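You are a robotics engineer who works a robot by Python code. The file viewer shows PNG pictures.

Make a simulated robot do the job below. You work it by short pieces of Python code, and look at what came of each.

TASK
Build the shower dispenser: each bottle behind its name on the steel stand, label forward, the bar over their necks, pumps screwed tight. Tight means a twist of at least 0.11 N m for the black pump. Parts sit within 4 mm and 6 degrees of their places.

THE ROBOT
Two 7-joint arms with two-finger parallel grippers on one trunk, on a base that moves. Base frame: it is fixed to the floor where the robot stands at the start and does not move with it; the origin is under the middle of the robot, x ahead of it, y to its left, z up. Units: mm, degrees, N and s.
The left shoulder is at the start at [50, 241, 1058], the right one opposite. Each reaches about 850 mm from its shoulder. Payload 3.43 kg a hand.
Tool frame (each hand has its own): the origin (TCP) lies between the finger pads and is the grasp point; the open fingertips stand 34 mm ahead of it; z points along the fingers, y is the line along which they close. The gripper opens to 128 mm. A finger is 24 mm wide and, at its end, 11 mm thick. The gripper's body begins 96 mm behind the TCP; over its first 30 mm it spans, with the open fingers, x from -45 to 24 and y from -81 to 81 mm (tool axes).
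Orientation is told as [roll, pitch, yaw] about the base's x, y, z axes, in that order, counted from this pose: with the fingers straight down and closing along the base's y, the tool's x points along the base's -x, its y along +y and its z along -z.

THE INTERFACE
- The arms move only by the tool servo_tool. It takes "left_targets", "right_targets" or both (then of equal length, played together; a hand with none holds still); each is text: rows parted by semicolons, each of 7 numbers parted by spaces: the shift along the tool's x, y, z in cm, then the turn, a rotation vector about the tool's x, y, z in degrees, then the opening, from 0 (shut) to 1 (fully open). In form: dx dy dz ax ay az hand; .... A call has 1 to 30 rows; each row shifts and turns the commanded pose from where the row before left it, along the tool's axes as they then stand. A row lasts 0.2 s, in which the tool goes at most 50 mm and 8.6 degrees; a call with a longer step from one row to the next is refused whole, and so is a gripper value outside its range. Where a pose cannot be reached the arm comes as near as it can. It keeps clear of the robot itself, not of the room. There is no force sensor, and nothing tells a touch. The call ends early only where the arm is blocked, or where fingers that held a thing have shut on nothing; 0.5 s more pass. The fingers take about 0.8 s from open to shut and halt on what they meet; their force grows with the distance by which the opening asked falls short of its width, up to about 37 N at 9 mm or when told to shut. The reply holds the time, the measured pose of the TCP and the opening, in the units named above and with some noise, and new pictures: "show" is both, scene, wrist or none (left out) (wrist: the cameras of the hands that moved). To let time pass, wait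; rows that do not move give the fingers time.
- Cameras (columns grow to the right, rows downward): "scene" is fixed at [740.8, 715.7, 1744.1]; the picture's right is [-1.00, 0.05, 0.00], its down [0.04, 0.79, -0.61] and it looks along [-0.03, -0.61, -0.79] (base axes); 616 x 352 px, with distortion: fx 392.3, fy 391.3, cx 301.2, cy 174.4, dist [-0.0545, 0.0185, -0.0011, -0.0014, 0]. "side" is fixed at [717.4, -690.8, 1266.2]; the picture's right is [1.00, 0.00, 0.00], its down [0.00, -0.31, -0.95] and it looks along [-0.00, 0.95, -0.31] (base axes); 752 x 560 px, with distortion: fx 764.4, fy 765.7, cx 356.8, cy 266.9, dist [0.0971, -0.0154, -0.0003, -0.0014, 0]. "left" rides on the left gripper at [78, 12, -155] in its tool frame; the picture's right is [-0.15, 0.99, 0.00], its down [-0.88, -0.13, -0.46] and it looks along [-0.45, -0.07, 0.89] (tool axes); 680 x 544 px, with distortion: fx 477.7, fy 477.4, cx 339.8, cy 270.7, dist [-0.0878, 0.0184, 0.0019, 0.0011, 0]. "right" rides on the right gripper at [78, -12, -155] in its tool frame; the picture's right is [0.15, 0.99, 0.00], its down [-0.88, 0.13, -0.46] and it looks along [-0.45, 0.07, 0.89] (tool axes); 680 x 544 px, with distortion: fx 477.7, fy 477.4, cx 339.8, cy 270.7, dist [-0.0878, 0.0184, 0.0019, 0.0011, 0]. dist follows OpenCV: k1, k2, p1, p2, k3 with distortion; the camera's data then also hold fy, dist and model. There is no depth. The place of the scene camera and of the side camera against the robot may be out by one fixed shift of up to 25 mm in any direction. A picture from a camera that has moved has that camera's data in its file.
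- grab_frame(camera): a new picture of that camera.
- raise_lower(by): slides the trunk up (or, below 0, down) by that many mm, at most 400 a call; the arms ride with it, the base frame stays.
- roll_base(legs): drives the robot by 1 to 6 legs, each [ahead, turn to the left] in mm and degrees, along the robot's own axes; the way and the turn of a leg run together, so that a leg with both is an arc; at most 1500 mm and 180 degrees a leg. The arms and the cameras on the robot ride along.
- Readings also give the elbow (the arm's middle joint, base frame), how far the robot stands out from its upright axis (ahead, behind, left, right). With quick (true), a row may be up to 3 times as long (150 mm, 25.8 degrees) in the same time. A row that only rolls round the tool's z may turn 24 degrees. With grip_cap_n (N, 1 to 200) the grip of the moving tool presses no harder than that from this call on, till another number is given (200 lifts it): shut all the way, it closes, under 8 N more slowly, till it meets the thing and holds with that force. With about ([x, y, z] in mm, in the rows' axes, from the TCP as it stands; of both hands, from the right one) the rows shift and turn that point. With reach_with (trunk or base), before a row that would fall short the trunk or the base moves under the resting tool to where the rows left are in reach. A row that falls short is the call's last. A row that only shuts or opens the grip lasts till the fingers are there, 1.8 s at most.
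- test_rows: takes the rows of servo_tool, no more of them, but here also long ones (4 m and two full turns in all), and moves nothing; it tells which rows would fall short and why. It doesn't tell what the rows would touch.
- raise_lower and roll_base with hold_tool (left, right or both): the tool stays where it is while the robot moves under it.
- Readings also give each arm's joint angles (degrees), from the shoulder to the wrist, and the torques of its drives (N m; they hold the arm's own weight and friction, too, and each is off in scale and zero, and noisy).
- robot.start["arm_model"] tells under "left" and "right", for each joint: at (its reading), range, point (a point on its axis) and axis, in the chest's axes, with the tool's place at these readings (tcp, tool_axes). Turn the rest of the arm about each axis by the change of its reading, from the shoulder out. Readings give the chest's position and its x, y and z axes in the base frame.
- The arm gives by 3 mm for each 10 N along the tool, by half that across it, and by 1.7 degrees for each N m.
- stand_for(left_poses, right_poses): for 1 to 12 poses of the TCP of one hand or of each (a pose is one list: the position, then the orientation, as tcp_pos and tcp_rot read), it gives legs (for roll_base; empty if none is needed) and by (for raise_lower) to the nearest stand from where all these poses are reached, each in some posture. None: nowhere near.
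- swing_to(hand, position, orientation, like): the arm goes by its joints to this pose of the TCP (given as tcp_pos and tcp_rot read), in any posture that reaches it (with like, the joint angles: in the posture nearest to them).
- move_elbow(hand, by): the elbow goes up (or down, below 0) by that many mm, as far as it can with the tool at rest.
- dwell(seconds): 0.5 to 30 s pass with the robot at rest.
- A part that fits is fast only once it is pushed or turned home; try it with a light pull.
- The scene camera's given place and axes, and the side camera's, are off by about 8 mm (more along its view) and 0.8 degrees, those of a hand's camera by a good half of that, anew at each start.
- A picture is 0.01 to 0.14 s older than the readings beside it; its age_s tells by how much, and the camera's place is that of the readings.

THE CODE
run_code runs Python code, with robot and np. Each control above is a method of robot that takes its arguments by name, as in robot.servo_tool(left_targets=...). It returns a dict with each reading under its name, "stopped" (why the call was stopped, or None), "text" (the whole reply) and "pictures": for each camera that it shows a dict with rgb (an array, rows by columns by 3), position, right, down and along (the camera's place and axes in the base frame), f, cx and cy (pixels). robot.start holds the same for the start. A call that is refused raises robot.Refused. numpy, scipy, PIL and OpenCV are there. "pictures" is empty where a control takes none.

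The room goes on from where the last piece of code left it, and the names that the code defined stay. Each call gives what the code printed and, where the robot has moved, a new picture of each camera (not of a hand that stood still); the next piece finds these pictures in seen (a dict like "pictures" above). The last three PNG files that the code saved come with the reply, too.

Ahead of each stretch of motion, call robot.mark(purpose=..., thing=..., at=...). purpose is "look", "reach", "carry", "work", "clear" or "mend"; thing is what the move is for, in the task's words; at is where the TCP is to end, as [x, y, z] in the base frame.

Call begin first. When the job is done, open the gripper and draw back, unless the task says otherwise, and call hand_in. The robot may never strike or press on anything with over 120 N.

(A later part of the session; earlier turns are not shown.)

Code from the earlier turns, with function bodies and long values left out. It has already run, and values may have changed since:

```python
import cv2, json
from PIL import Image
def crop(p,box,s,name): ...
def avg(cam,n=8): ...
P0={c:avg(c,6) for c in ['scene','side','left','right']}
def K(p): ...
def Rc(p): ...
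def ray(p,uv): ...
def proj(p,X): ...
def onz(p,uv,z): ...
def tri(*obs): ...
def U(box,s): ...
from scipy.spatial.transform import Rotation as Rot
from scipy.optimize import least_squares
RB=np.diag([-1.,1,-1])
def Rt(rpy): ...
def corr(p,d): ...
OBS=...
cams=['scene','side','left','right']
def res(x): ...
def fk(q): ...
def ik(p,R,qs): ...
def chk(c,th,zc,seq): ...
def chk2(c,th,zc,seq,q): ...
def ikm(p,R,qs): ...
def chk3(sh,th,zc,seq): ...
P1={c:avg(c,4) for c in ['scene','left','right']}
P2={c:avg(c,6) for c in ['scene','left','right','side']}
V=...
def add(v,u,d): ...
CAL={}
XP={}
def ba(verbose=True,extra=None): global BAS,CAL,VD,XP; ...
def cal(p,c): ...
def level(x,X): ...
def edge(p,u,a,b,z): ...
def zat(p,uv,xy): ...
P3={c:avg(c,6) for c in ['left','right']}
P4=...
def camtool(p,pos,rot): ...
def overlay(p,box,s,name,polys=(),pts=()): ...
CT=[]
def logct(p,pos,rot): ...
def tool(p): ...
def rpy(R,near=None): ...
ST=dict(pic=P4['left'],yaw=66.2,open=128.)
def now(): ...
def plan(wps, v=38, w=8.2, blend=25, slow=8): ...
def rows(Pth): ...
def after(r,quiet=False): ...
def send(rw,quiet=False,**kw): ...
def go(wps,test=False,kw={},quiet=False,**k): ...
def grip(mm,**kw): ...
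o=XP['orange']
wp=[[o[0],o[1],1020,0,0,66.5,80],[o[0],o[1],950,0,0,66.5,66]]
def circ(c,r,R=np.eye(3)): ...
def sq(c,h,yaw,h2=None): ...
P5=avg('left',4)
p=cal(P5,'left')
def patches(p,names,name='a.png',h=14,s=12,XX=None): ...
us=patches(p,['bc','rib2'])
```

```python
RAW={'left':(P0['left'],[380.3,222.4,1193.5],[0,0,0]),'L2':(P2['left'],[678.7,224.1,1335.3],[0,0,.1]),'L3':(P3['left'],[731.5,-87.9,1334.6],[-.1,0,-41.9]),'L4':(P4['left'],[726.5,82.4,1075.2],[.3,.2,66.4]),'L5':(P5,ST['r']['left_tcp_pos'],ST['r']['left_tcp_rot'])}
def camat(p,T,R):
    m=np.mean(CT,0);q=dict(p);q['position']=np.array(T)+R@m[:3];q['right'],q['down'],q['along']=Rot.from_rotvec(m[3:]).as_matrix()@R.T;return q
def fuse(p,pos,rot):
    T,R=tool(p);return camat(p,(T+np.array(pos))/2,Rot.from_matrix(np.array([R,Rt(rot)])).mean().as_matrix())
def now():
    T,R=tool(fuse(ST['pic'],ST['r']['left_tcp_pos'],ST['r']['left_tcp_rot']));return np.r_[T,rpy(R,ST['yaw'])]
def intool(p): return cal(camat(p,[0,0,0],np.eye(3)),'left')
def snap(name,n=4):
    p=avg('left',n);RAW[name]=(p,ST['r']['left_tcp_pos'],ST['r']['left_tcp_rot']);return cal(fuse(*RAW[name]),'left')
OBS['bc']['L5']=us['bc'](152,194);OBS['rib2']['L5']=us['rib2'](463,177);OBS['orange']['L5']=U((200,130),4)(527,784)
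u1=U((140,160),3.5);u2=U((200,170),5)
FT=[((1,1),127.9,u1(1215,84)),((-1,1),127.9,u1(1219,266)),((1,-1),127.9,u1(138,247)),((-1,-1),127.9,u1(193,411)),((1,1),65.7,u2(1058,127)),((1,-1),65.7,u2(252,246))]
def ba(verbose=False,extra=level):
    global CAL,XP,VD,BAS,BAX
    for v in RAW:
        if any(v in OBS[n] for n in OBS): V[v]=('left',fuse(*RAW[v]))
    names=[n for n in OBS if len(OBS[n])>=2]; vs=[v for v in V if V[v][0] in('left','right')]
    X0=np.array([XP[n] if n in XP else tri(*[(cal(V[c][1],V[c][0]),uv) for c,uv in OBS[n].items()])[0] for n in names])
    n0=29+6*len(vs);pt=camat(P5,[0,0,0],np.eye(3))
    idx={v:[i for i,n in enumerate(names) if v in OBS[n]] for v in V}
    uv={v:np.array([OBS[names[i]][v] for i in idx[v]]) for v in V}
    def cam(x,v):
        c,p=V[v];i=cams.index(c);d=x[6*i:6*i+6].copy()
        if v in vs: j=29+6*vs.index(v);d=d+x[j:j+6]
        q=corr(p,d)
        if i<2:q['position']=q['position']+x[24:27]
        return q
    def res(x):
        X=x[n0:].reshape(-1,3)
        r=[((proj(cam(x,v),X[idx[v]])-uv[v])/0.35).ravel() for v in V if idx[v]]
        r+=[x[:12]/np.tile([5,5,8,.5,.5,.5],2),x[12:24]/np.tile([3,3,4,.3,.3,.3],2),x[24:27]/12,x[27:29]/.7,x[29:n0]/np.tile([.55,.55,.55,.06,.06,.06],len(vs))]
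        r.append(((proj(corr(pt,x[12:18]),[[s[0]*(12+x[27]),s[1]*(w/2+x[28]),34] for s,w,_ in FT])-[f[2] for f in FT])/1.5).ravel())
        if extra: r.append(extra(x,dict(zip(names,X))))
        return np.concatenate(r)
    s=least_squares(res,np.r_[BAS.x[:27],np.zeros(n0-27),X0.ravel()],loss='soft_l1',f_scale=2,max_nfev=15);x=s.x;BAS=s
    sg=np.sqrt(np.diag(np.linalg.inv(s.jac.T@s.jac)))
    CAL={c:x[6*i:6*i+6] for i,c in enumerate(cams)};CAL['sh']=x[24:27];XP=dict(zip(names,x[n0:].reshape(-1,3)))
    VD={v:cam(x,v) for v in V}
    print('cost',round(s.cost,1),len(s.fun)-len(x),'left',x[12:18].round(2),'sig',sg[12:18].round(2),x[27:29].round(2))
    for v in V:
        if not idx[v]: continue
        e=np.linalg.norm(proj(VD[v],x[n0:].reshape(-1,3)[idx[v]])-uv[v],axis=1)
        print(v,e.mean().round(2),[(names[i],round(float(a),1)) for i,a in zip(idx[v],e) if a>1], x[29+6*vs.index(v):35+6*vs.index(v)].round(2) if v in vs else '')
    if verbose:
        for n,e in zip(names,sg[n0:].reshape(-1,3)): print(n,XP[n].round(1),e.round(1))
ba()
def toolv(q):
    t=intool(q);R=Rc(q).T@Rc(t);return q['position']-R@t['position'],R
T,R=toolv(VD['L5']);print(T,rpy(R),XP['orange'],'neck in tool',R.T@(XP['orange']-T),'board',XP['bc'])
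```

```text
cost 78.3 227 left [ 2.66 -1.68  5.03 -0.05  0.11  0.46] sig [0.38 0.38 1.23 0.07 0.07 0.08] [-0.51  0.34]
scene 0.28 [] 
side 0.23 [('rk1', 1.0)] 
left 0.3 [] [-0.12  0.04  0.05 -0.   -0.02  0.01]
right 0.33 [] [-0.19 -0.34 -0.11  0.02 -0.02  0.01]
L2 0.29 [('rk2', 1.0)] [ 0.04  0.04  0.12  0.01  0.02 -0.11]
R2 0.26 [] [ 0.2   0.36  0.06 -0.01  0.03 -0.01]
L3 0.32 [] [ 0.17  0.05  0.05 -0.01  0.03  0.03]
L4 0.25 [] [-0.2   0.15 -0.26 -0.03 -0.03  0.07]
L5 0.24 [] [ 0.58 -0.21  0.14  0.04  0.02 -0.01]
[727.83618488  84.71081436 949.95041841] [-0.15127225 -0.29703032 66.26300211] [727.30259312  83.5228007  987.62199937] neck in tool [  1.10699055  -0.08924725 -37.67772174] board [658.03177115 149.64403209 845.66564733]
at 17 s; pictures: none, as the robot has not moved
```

```python
def pockets():
    ks=[n for n in XP if n[0]=='k']
    def model(x,n):
        i=int(n[1])-1;l=np.array([-x[3] if n[2]=='f' else x[3],i*x[4]+(x[3] if n[3]=='l' else -x[3])]);c,s=np.cos(np.radians(x[2])),np.sin(np.radians(x[2]))
        return x[:2]+np.array([[c,-s],[s,c]])@l
    s=least_squares(lambda x:np.concatenate([model(x,n)-XP[n][:2] for n in ks]),[1001,338,-9.8,26,65]);x=s.x
    d=np.array([-np.sin(np.radians(x[2])),np.cos(np.radians(x[2]))]);print('stand',x.round(2),'rms',s.fun.std().round(2),'z',np.mean([XP[n][2] for n in ks]).round(1),'posts',XP['postN'].round(1),XP['postF'].round(1))
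    return [x[:2]+d*x[4]*i for i in(-1,0,1)],x[2]
PK,SY=pockets()
grip(0,grip_cap_n=20)
robot.mark(purpose="carry",thing="orange CONDITIONER bottle",at=[PK[1][0],PK[1][1],952])
n=now()
wp=[[n[0],n[1],985,0,0,66.5,0],[890,320,1015,0,0,215,0],[PK[1][0],PK[1][1],1000,0,0,270+SY,0]]
go(wp,test=True,blend=60)
```

```text
stand [1001.95  340.7    -9.69   26.6    65.97] rms 0.39 z 876.8 posts [984.  236.4 977.7] [1019.6  445.2  977.6]
t 18.4 pose [728.59  84.53 950.27  -0.19  -0.33  66.25] read [728.4, 85.2, 950.0] [-0.2, -0.4, 66.3] w 47.5 
 q [70.7, 95.9, -74.9, 141.7, -92.3, 86.1, -25.5] tau [3.46, 4.14, 4.05, -0.52, 0.18, 0.06, 0.24] chest [299.7, 0.1, 1198.7] None
27 every row is in reach
at 18 s; pictures: scene, left, side
```

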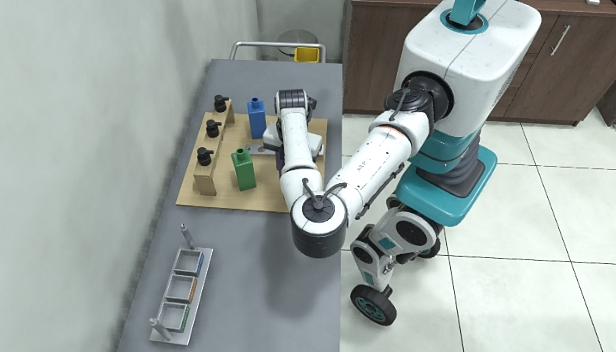

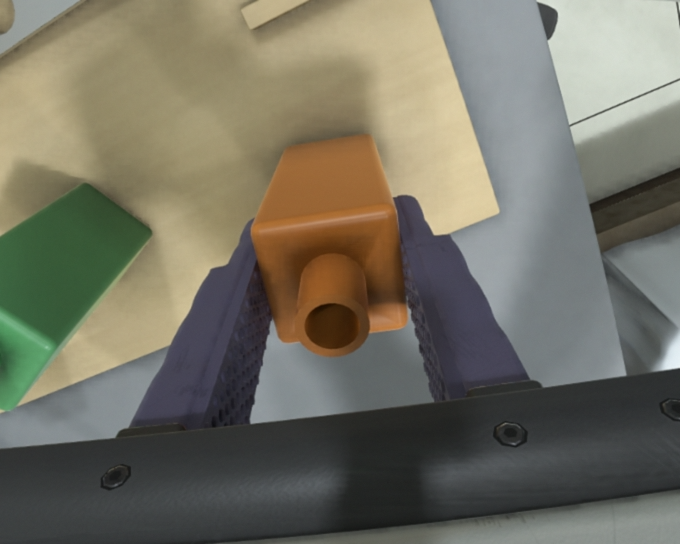

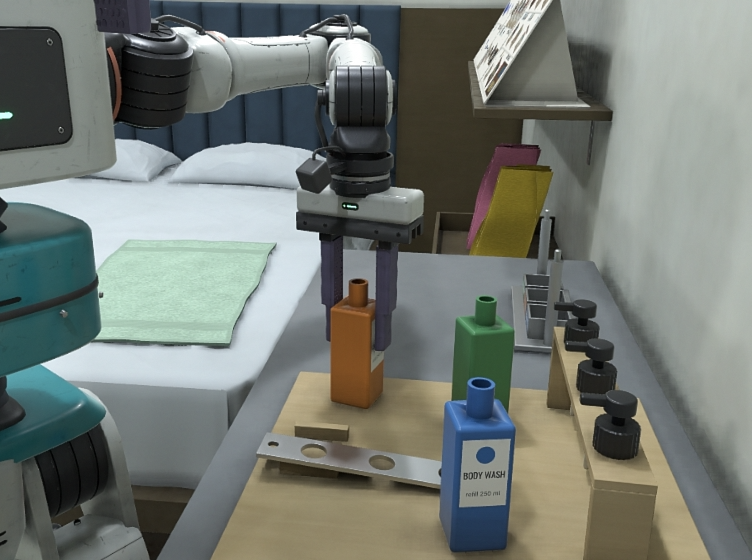

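```python
go(wp,blend=60)
p=snap('L6')
T,R=toolv(p)
overlay(p,(180,0,500,400),3.2,'a.png',[sq([*k,876.8],26.6,SY) for k in PK]+[circ(XP['postF'],4)])
crop(p,(230,0,430,200),6,'b.png')
crop(avg('side',3),(480,180,620,370),6,'c.png')
```

```text
t 24.3 pose [1001.73  340.22  998.86    0.01    0.    260.16] read [1001.3, 340.4, 998.9] [0.0, 0.1, -99.9] w 47.5 
 q [69.1, 94.5, -64.5, 63.0, -90.6, 94.8, 91.1] tau [4.48, 6.69, 5.44, -1.03, 0.09, 0.07, 0.18] chest [299.8, 0.1, 1199.3] None
at 24 s; pictures: scene, left, side, a.png, b.png, c.png
```

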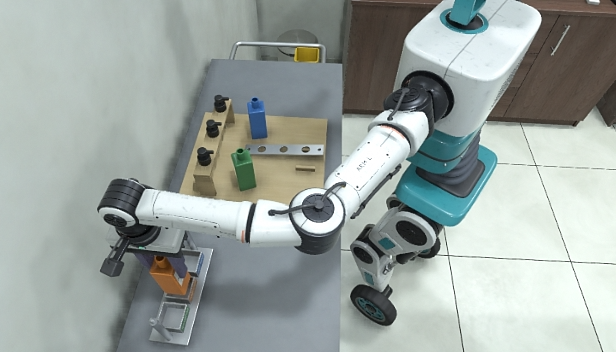

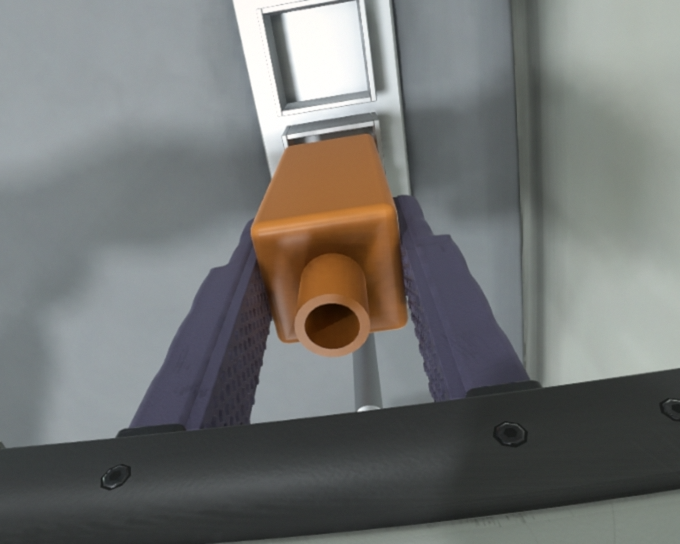

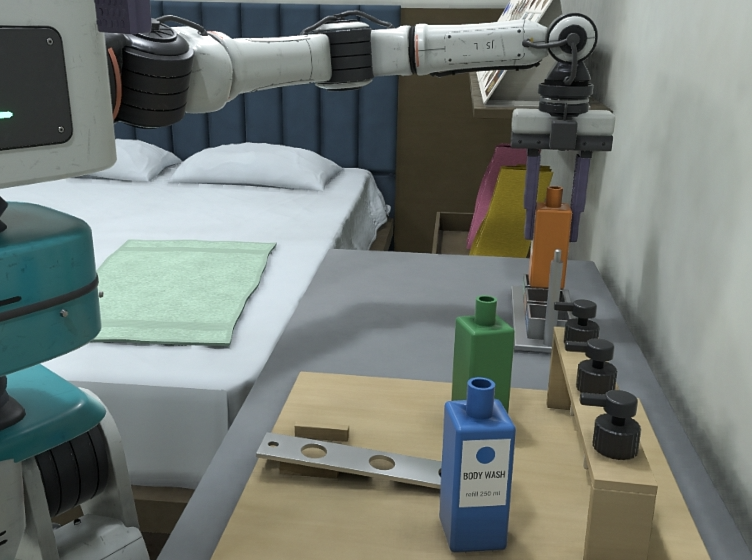

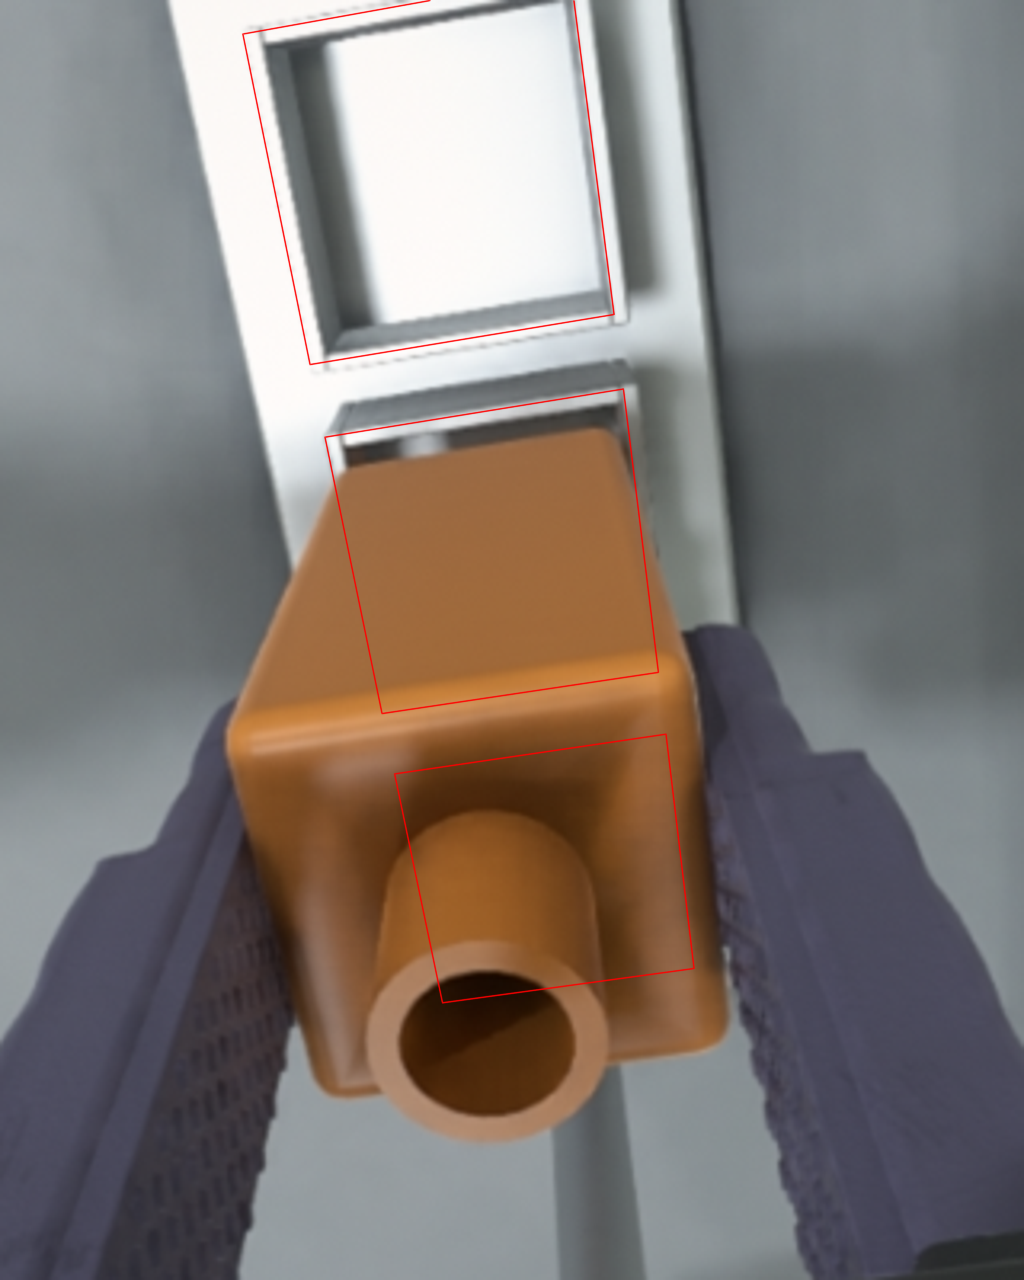

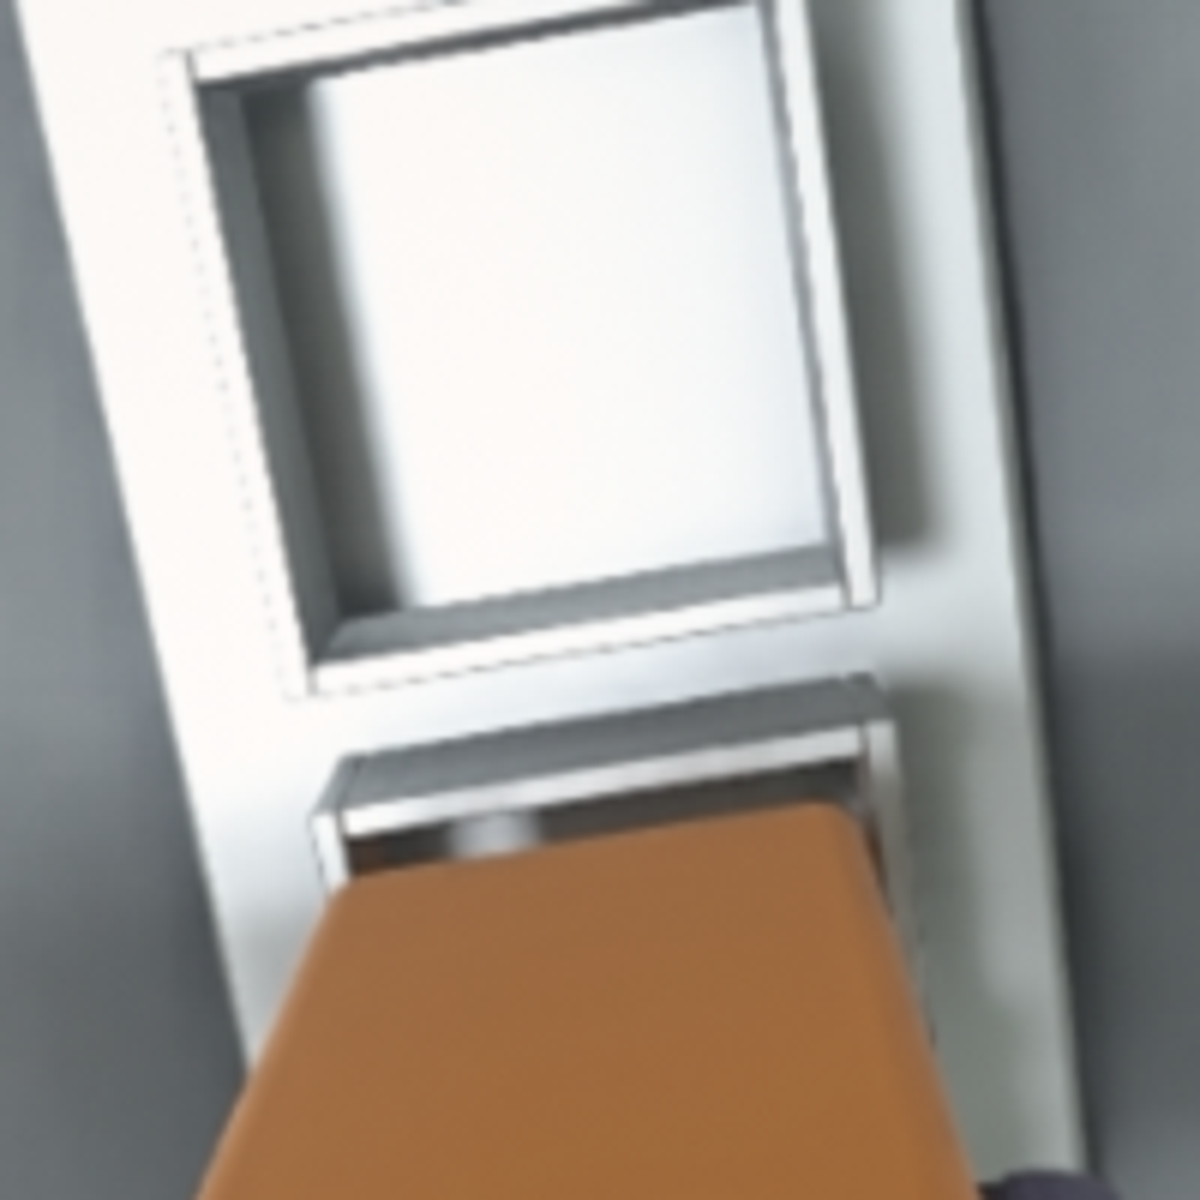

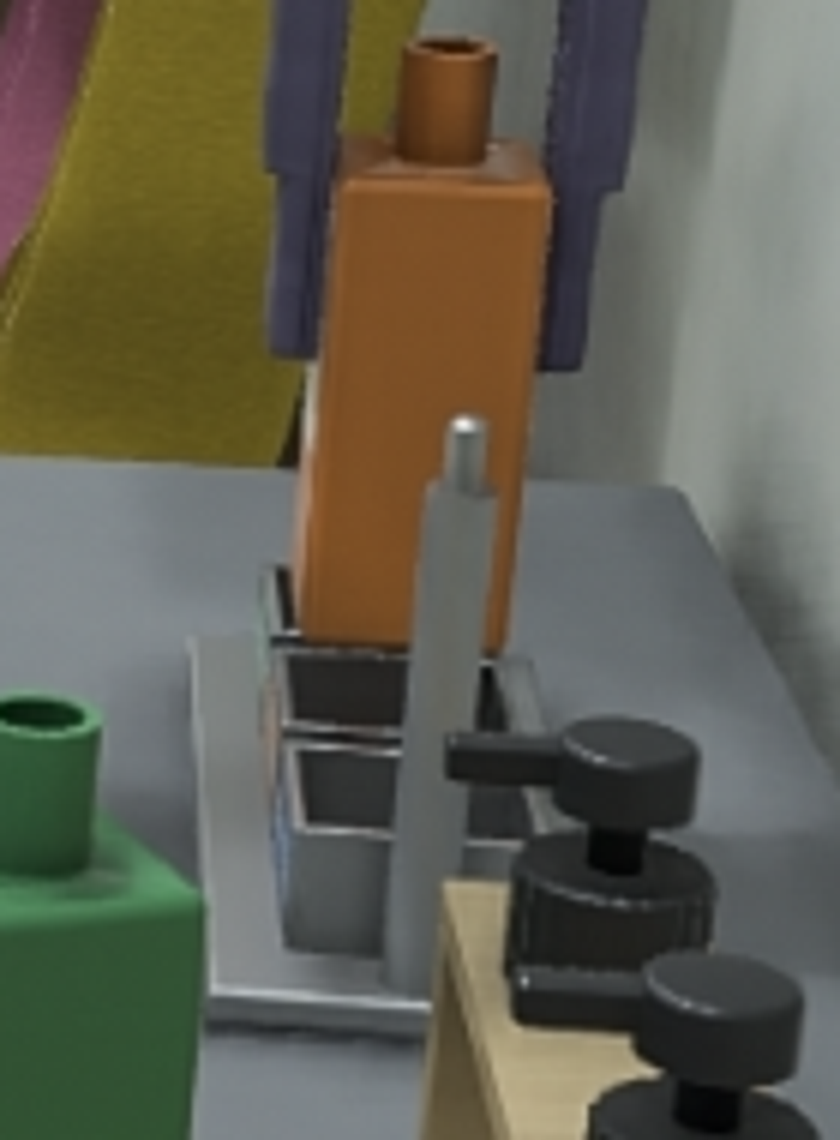

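```python
u=U((230,0),6)
add('L6',u,{'k2fl':(177,70),'k2fr':(298,683),'k2br':(861,591),'k1fl':(327,827),'k1bl':(878,737)})
def level2(x,X):
    ks=[n for n in X if n[0]=='k'];A=[];b=[]
    for n in ks:
        i=int(n[1])-1;l=(-1 if n[2]=='f' else 1)+1j*(1 if n[3]=='l' else -1);A.append([1,1j*i,l]);b.append(X[n][0]+1j*X[n][1])
    A=np.array(A);b=np.array(b);c=np.linalg.lstsq(A,b,rcond=None)[0];e=A@c-b
    d=c[1]/abs(c[1]);pn=(X['postN'][0]+1j*X['postN'][1]-c[0])/d;pf=(X['postF'][0]+1j*X['postF'][1]-c[0])/d
    return np.r_[level(x,X),e.real/.1,e.imag/.1,(c[2]/d).imag/.05,pn.real/.3,pf.real/.3,(pn+pf).imag/.3]
ba(extra=level2);PK,SY=pockets()
T,R=toolv(VD['L6']);zr=XP['k1fl'][2];print(T,rpy(R),now())
for a in [(195,86),(308,665),(842,579),(345,839),(862,755)]: print((R.T@(onz(VD['L6'],u(*a),zr)-T)).round(2))
print('pocket in tool',R.T@(np.r_[PK[1],zr]-T))
T5,R5=toolv(VD['L5']);o=XP['orange'];zb=XP['bc'][2]
print('bottle in tool top',R5.T@(o-T5),'bottom',R5.T@(np.r_[o[:2],zb]-T5),o,zb)
print('floor',zat(VD['L6'],u(878,673),onz(VD['L6'],u(894,719),zr)[:2]),XP['sc1'],XP['sc2'])
```

```text
cost 88.4 263 left [ 2.71 -1.55  4.97 -0.04  0.07  0.51] sig [0.36 0.38 1.14 0.06 0.06 0.08] [-0.49  0.38]
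scene 0.35 [] 
side 0.23 [('rk1', 1.0)] 
left 0.29 [] [-0.01  0.07  0.07 -0.01 -0.    0.01]
right 0.33 [] [-0.11 -0.36 -0.12  0.02 -0.01  0.01]
L2 0.28 [('rk2', 1.0)] [ 0.05  0.24  0.29 -0.    0.02 -0.1 ]
R2 0.26 [] [ 0.11  0.38  0.07 -0.01  0.02 -0.  ]
L3 0.32 [] [ 0.1   0.14  0.08 -0.02  0.02  0.04]
L4 0.25 [] [-0.27  0.03 -0.26 -0.03 -0.03  0.08]
L5 0.24 [] [ 0.48 -0.38  0.16  0.05  0.01 -0.01]
L6 0.22 [] [-0.4  -0.09 -0.26  0.01 -0.02 -0.02]
stand [1002.5   340.18   -9.78   26.38   66.07] rms 0.02 z 876.4 posts [984.4 235.8 977.5] [1020.4  444.6  977.4]
[1001.38474319  340.57227636  999.0382339 ] [ -0.01494256   0.01837825 -99.83190105] [1001.73134767  340.21711098  998.86023524    0.00525351    0.00362408  260.15783445]
[ 90.72 -23.8  122.67]
[ 40.92 -23.92 122.65]
[ 40.83  25.91 122.64]
[ 24.53 -23.7  122.65]
[ 24.71  25.72 122.64]
pocket in tool [ -0.23875207   1.1972617  122.63479985]
bottle in tool top [  1.16749598  -0.17847044 -37.79447048] bottom [  1.88190171   0.20321893 104.21450152] [727.38568798  83.32030827 987.59326875] 845.5819868371767
floor [1035.22382559  362.88147417  849.85548571] [939.65137669 232.279901   845.76728274] [979.93463986 461.19030132 846.41523689]
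at 24 s; pictures: none, as the robot has not moved
```

```python
t=intool(VD['L6'])
for a in [(400,870),(600,835),(790,803)]: print(onz(t,u(*a),101.3))
def onplane(p,uv,ax,val):
    o,d=ray(p,uv);return o+d*(val-o[ax])/d[ax]
for a in [(330,905),(200,1195),(862,835),(982,1195)]: print(onplane(t,u(*a),0,23.5))
u3=U((180,0),3.2);print(onz(t,u3(487,1043),-37.8))
```

```text
[ 25.07998709 -16.58279638 101.3       ]
[ 25.33937031   1.26236787 101.3       ]
[ 25.53652833  18.03892757 101.3       ]
[ 23.5        -22.9512317   99.02018823]
[ 23.5        -23.18704558  19.69952474]
[23.5        23.55610969 93.44454241]
[23.5        23.58334011 -2.07574144]
[  1.20100942  -0.03872008 -37.8       ]
at 24 s; pictures: none, as the robot has not moved
```

```python
def rel(d,rv=(0,0,0),n=1,op=None,**kw):
    if op is not None: ST['open']=op
    ST['yaw']-=rv[2]
    return send([' '.join('%.4f'%x for x in np.r_[np.array(d)/10/n,np.array(rv)/n,ST['open']/128])]*n,**kw)
rel([-1.75,.85,15.5],n=2)
p=snap('L7');t=intool(p);n=now();dz=n[2]-zr
overlay(t,(250,60,410,190),8,'a.png',[sq([1.5,.25,dz],24.85,0),sq([1.5+66.05,.25,dz],24.85,0)])
```

```text
t 25.0 pose [1002.21  339.94  984.15    0.14   -0.12  260.08] read [1001.1, 340.3, 984.3] [0.1, -0.1, -99.9] w 47.5 
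 q [67.6, 94.5, -66.4, 63.2, -89.0, 91.8, 91.2] tau [3.62, 8.17, 4.66, -1.25, 0.24, -0.05, 0.2] chest [299.7, 0.1, 1199.3] None
at 25 s; pictures: scene, left, side, a.png
```

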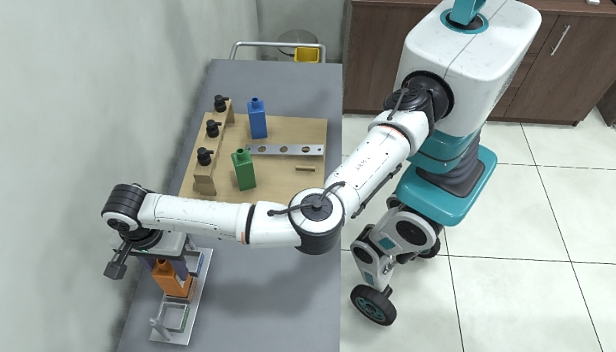

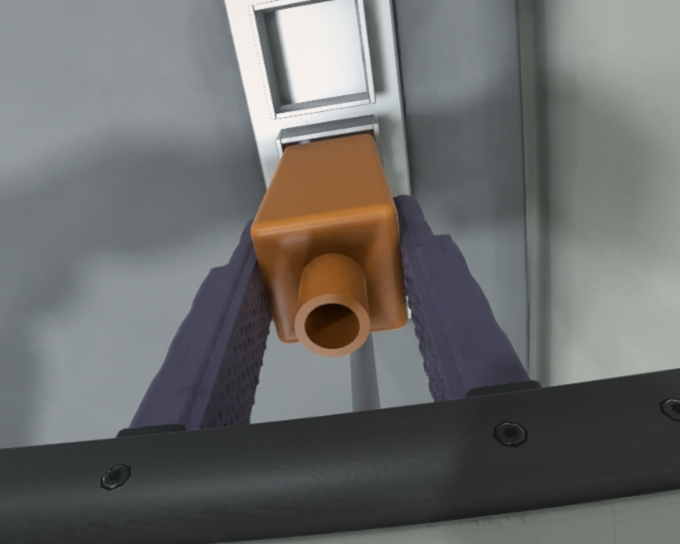

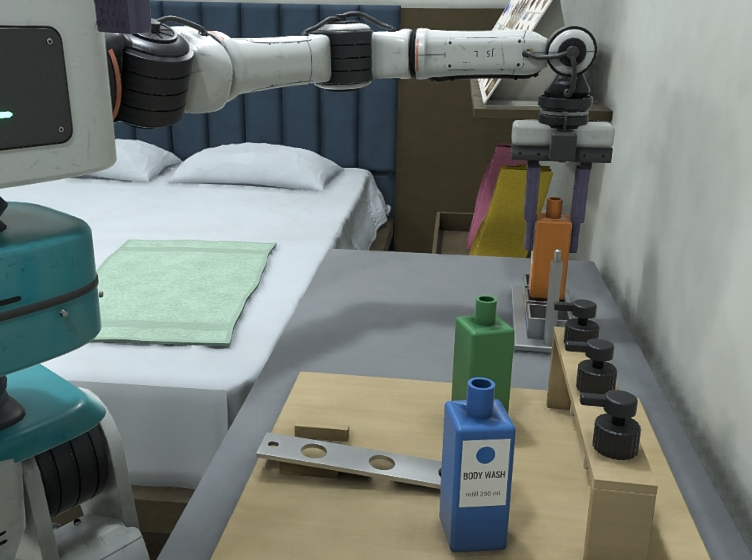

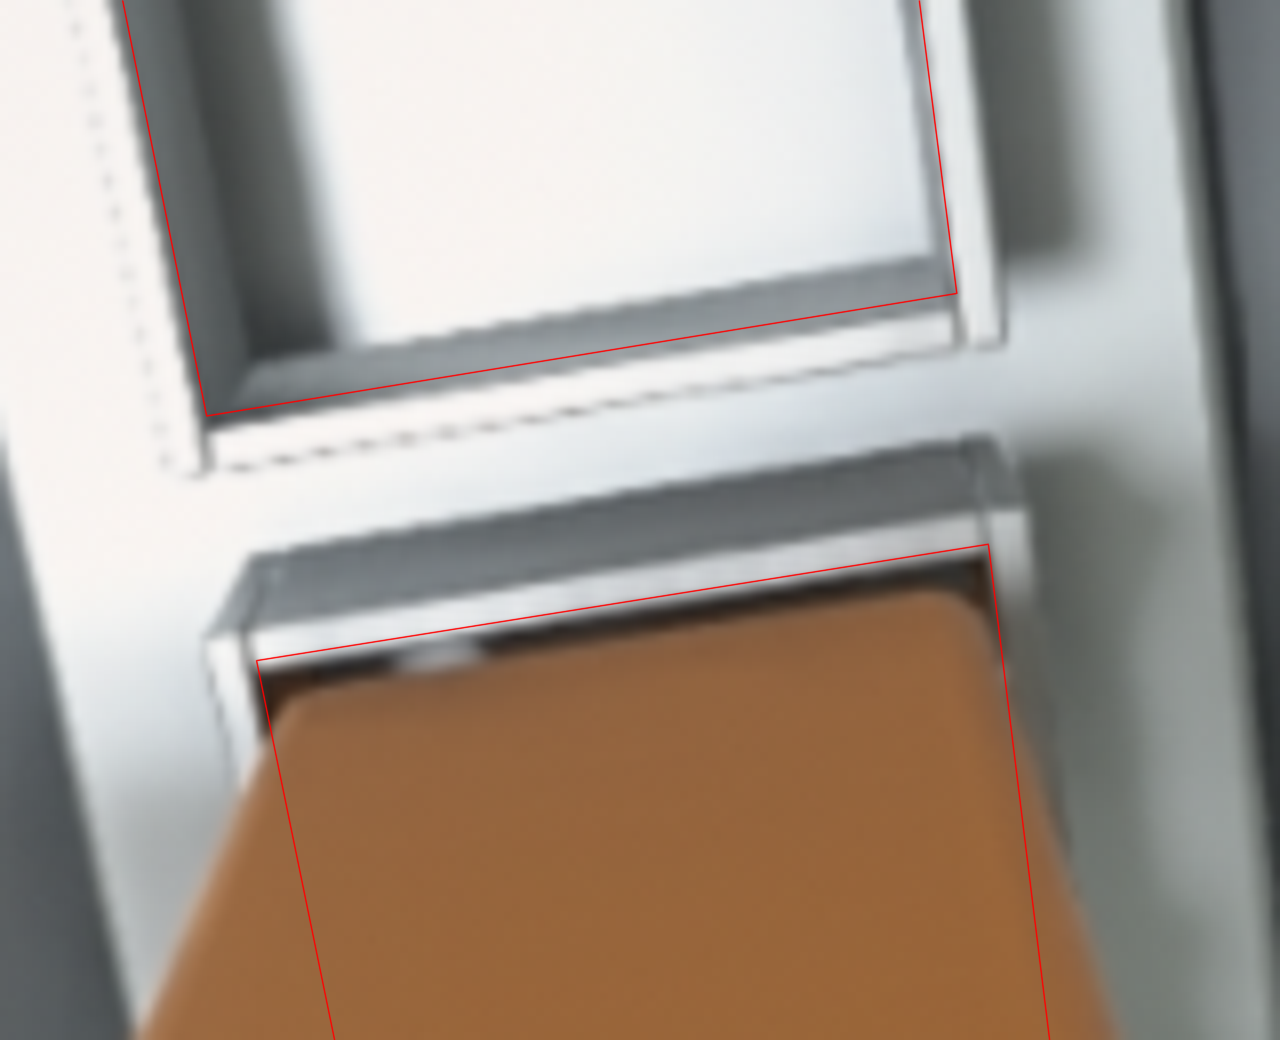

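```python
def rr(steps,**kw):
    rw=[]
    for s in steps:
        s=list(s)+[0]*(6-len(s)) if len(s)<6 else list(s)
        if len(s)==7: ST['open']=s[6]
        ST['yaw']-=s[5];rw.append(' '.join('%.4f'%x for x in np.r_[np.array(s[:3])/10,s[3:6],ST['open']/128]))
    return send(rw,**kw)
rr([[-.5,-.15,3],[0,0,6],[0,0,10],[0,0,10],[0,0,4.5]])
p=snap('L8');crop(p,(220,40,440,370),4,'a.png')
```

```text
t 26.3 pose [1001.47  338.65  951.8     0.07   -0.01  260.1 ] read [1001.3, 338.9, 952.5] [0.1, 0.0, -99.9] w 47.5 
 q [64.3, 94.6, -70.2, 63.7, -85.6, 85.6, 91.5] tau [3.54, 7.84, 4.42, -0.73, 0.31, 0.01, 0.29] chest [299.5, -0.0, 1199.4] None
at 26 s; pictures: scene, left, side, a.png
```

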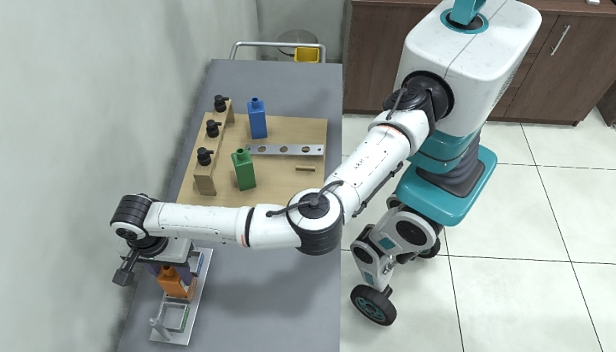

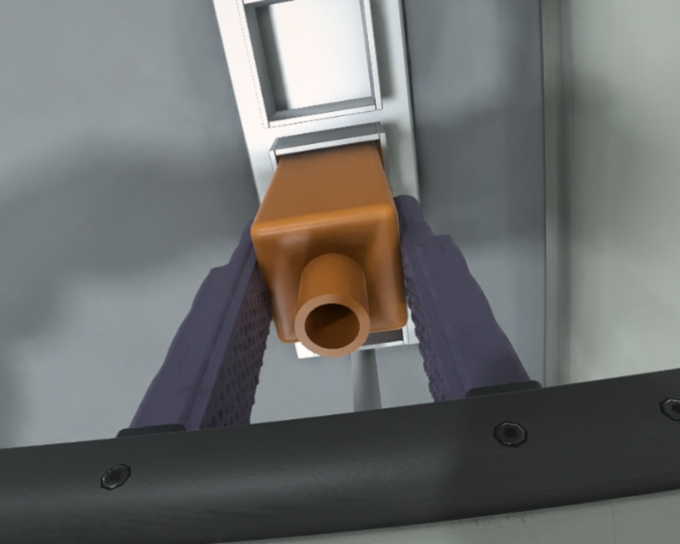

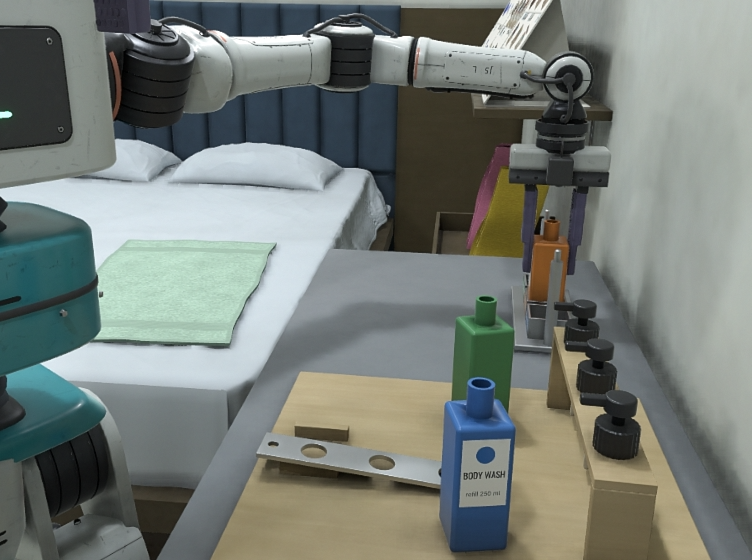

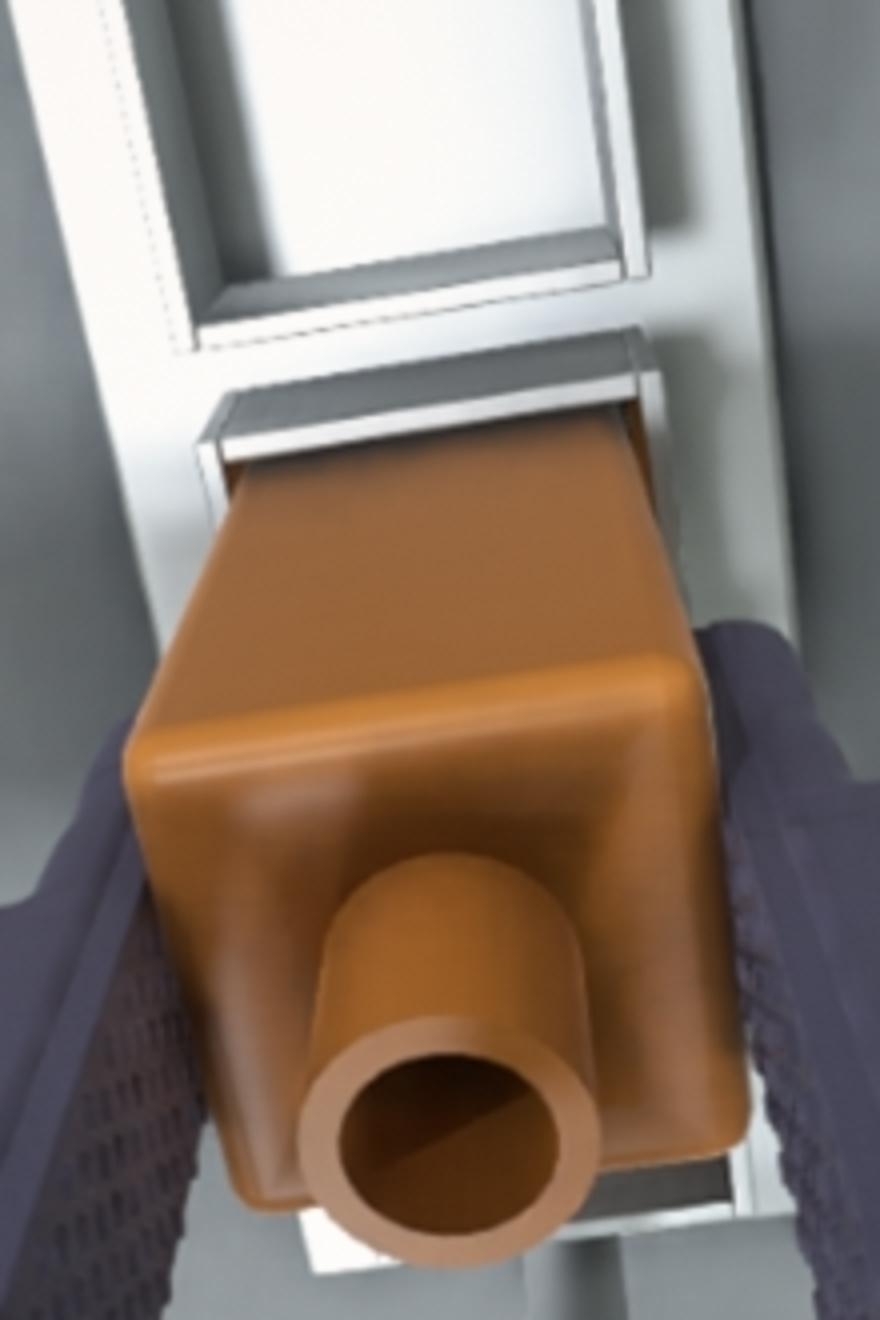

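```python
rr([[0,0,1.5],[0,0,1.5]])
p2=snap('L9')
def shift(a,b,box):
    g=lambda p:cv2.cvtColor(p['rgb'],cv2.COLOR_RGB2GRAY).astype(np.float32)
    A=g(a)[box[1]:box[3],box[0]:box[2]];W=np.array([[1,0,box[0]],[0,1,box[1]]],np.float32)
    c,W=cv2.findTransformECC(A,g(b),W,cv2.MOTION_TRANSLATION,(3,100,1e-6),None,3);return (W[:,2]-box[:2]).round(2),round(c,3)
print('bottle',shift(p,p2,(290,285,375,360)),'pocket',shift(p,p2,(240,0,390,130)))
```

```text
t 27.0 pose [1002.08  338.33  951.84   -0.02   -0.12  260.1 ] read [1001.6, 339.1, 952.3] [0.0, -0.1, -99.9] w 47.5 
 q [64.3, 94.2, -70.2, 63.0, -85.6, 85.8, 91.1] tau [1.78, 5.71, 2.89, -1.06, 0.3, -0.32, 0.22] chest [298.0, -0.7, 1201.4] None
bottle (array([-0.01, -0.  ]), 1.0) pocket (array([-0.18,  0.09]), 0.999)
at 27 s; pictures: scene, side
```

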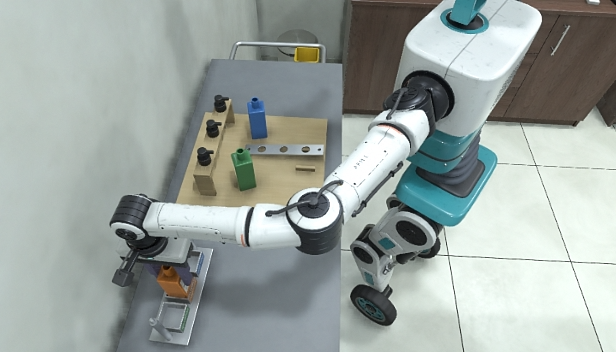

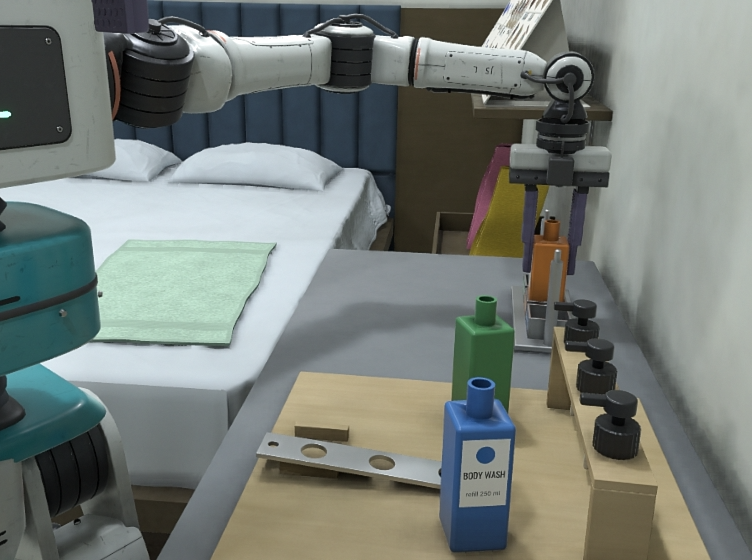

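```python
robot.mark(purpose="clear",thing="orange CONDITIONER bottle",at=[1002,339,1045])
rr([[0,0,-3,0,0,0,52],[0,0,0,0,0,0,68]])
pO=snap('L10')
b=XP['blue'];n=now()
robot.mark(purpose="reach",thing="blue BODY WASH bottle",at=[b[0],b[1],950])
wp=[[n[0],n[1],1055,0,0,n[5],72],[b[0]+8,b[1]+25,1060,0,0,187,76],[b[0],b[1],1030,0,0,185.8,76]]
go(wp,test=True,blend=25)
go(wp,blend=25)
p=snap('L11');us=patches(p,['blue','bh3','bh4','barc3','barc4','p1','rk1','rk4','bc4','p2'],h=22,s=8)
```

```text
t 27.7 pose [1001.34  338.65  951.05   -0.05   -0.1   260.08] read [1001.2, 338.2, 950.7] [0.0, -0.1, -99.9] w 67.3 
 q [64.2, 94.4, -70.2, 63.3, -85.5, 85.7, 91.3] tau [3.55, 9.15, 4.88, -0.85, 0.17, -0.02, 0.25] chest [297.4, 0.1, 1199.9] None
19 every row is in reach
t 32.1 pose [ 827.55 -156.57 1028.54   -0.08    0.1   186.5 ] read [827.1, -156.6, 1027.8] [-0.1, 0.1, -173.4] w 75.8 
 q [92.1, 44.2, -80.5, 92.1, -88.1, 101.0, 96.7] tau [12.57, 1.15, 6.02, -0.59, 0.14, 0.0, 0.25] chest [298.8, 1.0, 1195.6] None
blue [178. 183.]; bh3 [535. 183.]; bh4 [881. 178.]; barc3 [1238.  179.]; barc4 [179. 530.]; p1 [535. 535.]; rk1 [884. 532.]; rk4 [1236.  529.]; bc4 [179. 885.]; p2 [533. 887.];
at 32 s; pictures: scene, left, side, a.png
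```

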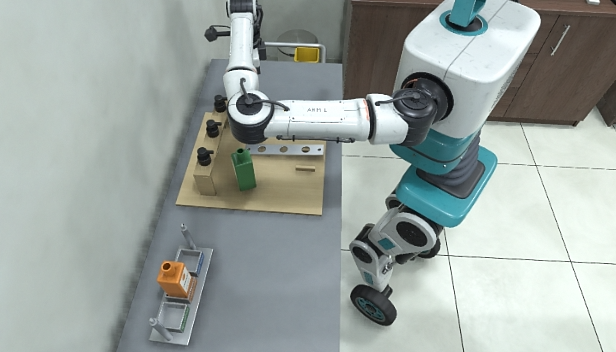

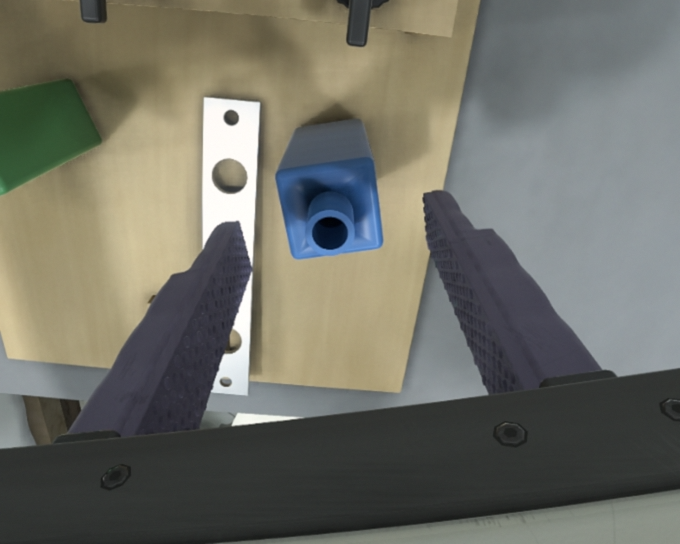

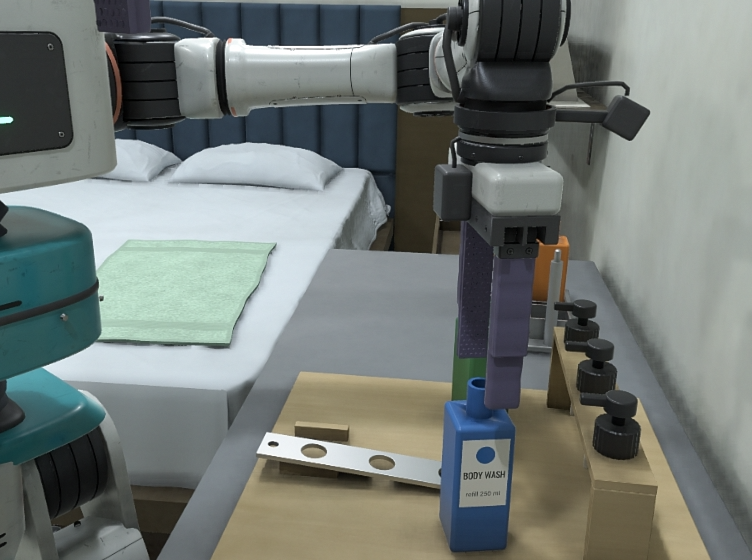

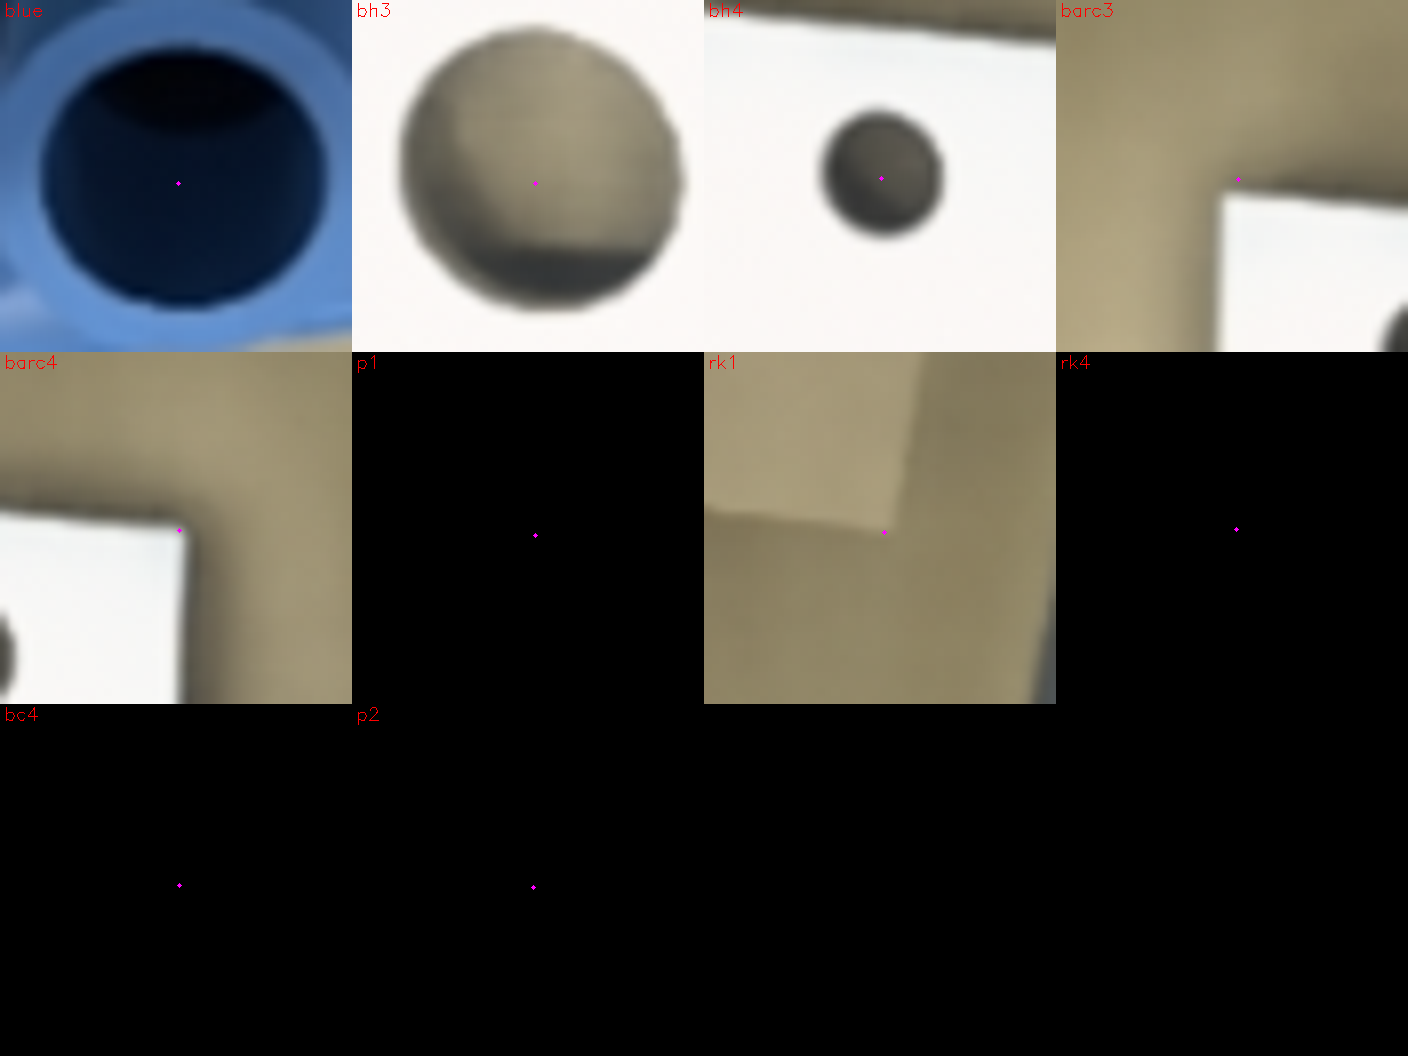

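```python
for n_,xy in {'blue':(184,179),'bh3':(541,169),'bh4':(882,173),'rk1':(890,532)}.items(): OBS[n_]['L11']=us[n_](*xy)
OBS['barc3']={};OBS['barc4']={}
ba(extra=level2);PK,SY=pockets()
T,R=toolv(VD['L11']);b=XP['blue'];print(T,rpy(R),b)
print('camera housing',R.T@(onplane(VD['side'],(649,117),1,T[1]-5)-T))
from scipy.ndimage import map_coordinates
def edgefit(p,A,B,w=4,n=15):
    # strongest colour edge near the projected segment A-B; returns pixel points
    uv=proj(p,np.linspace(A,B,n));d=uv[-1]-uv[0];nn=np.array([-d[1],d[0]])/np.linalg.norm(d);ts=np.arange(-w,w+.01,.1);out=[]
    for q in uv:
        P=q+ts[:,None]*nn;v=np.array([map_coordinates(p['rgb'][...,c].astype(float),[P[:,1],P[:,0]],order=1) for c in range(3)])
        g=np.linalg.norm(v[:,10:]-v[:,:-10],axis=0);wt=np.maximum(g-.6*g.max(),0);out.append(q+nn*(wt@ts[5:-5]/wt.sum()))
    return np.array(out)
def bottleyaw(p,c,yaw,sides):
    Rz=Rot.from_euler('z',yaw,degrees=True).as_matrix();c=np.r_[c[:2],c[2]-29.5]
    for k in sides:
        Rk=Rz@Rot.from_euler('z',90*k,degrees=True).as_matrix()
        X=np.array([Rk.T@(onz(p,q,c[2])-c) for q in edgefit(p,c+Rk@[24,-18,0],c+Rk@[24,18,0])]);f=np.polyfit(X[:,1],X[:,0],1)
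        print(k,'yaw',round(yaw-np.degrees(f[0]),2),'half',f[1].round(2),(X[:,0]-np.polyval(f,X[:,1])).std().round(2))
bottleyaw(VD['L11'],b,185.8,[0,1,3])
```

```text
cost 87.8 265 left [ 2.13 -1.58  4.86 -0.06  0.11  0.49] sig [0.34 0.37 1.04 0.06 0.06 0.07] [-0.49  0.39]
scene 0.36 [] 
side 0.22 [] 
left 0.29 [] [-0.05  0.05  0.07 -0.01 -0.    0.01]
right 0.32 [] [-0.12 -0.33 -0.1   0.02 -0.01  0.01]
L2 0.28 [] [ 0.03  0.21  0.29  0.    0.01 -0.09]
R2 0.29 [] [ 0.12  0.35  0.04 -0.01  0.02 -0.  ]
L3 0.31 [] [ 0.13  0.12  0.12 -0.02  0.02  0.05]
L4 0.24 [] [-0.26  0.03 -0.23 -0.02 -0.04  0.1 ]
L5 0.24 [] [ 0.55 -0.35  0.18  0.05  0.01 -0.01]
L6 0.22 [] [-0.29 -0.09 -0.32  0.01 -0.01 -0.02]
L11 0.11 [] [ 0.04  0.05 -0.03 -0.02  0.02 -0.02]
stand [1002.49  340.21   -9.77   26.36   66.05] rms 0.02 z 876.7 posts [984.5 235.8 977.7] [1020.4  444.7  977.6]
[ 827.46207982 -156.65736109 1028.61600521] [  -0.0769236     0.08371695 -173.48149858] [ 824.4415088  -154.48826972  987.68008825]
camera housing [  97.48331184   15.91617008 -168.97965919]
0 yaw 186.16 half 24.12 0.14
1 yaw 186.28 half 23.75 0.06
3 yaw 185.97 half 23.84 0.03
at 32 s; pictures: none, as the robot has not moved
```

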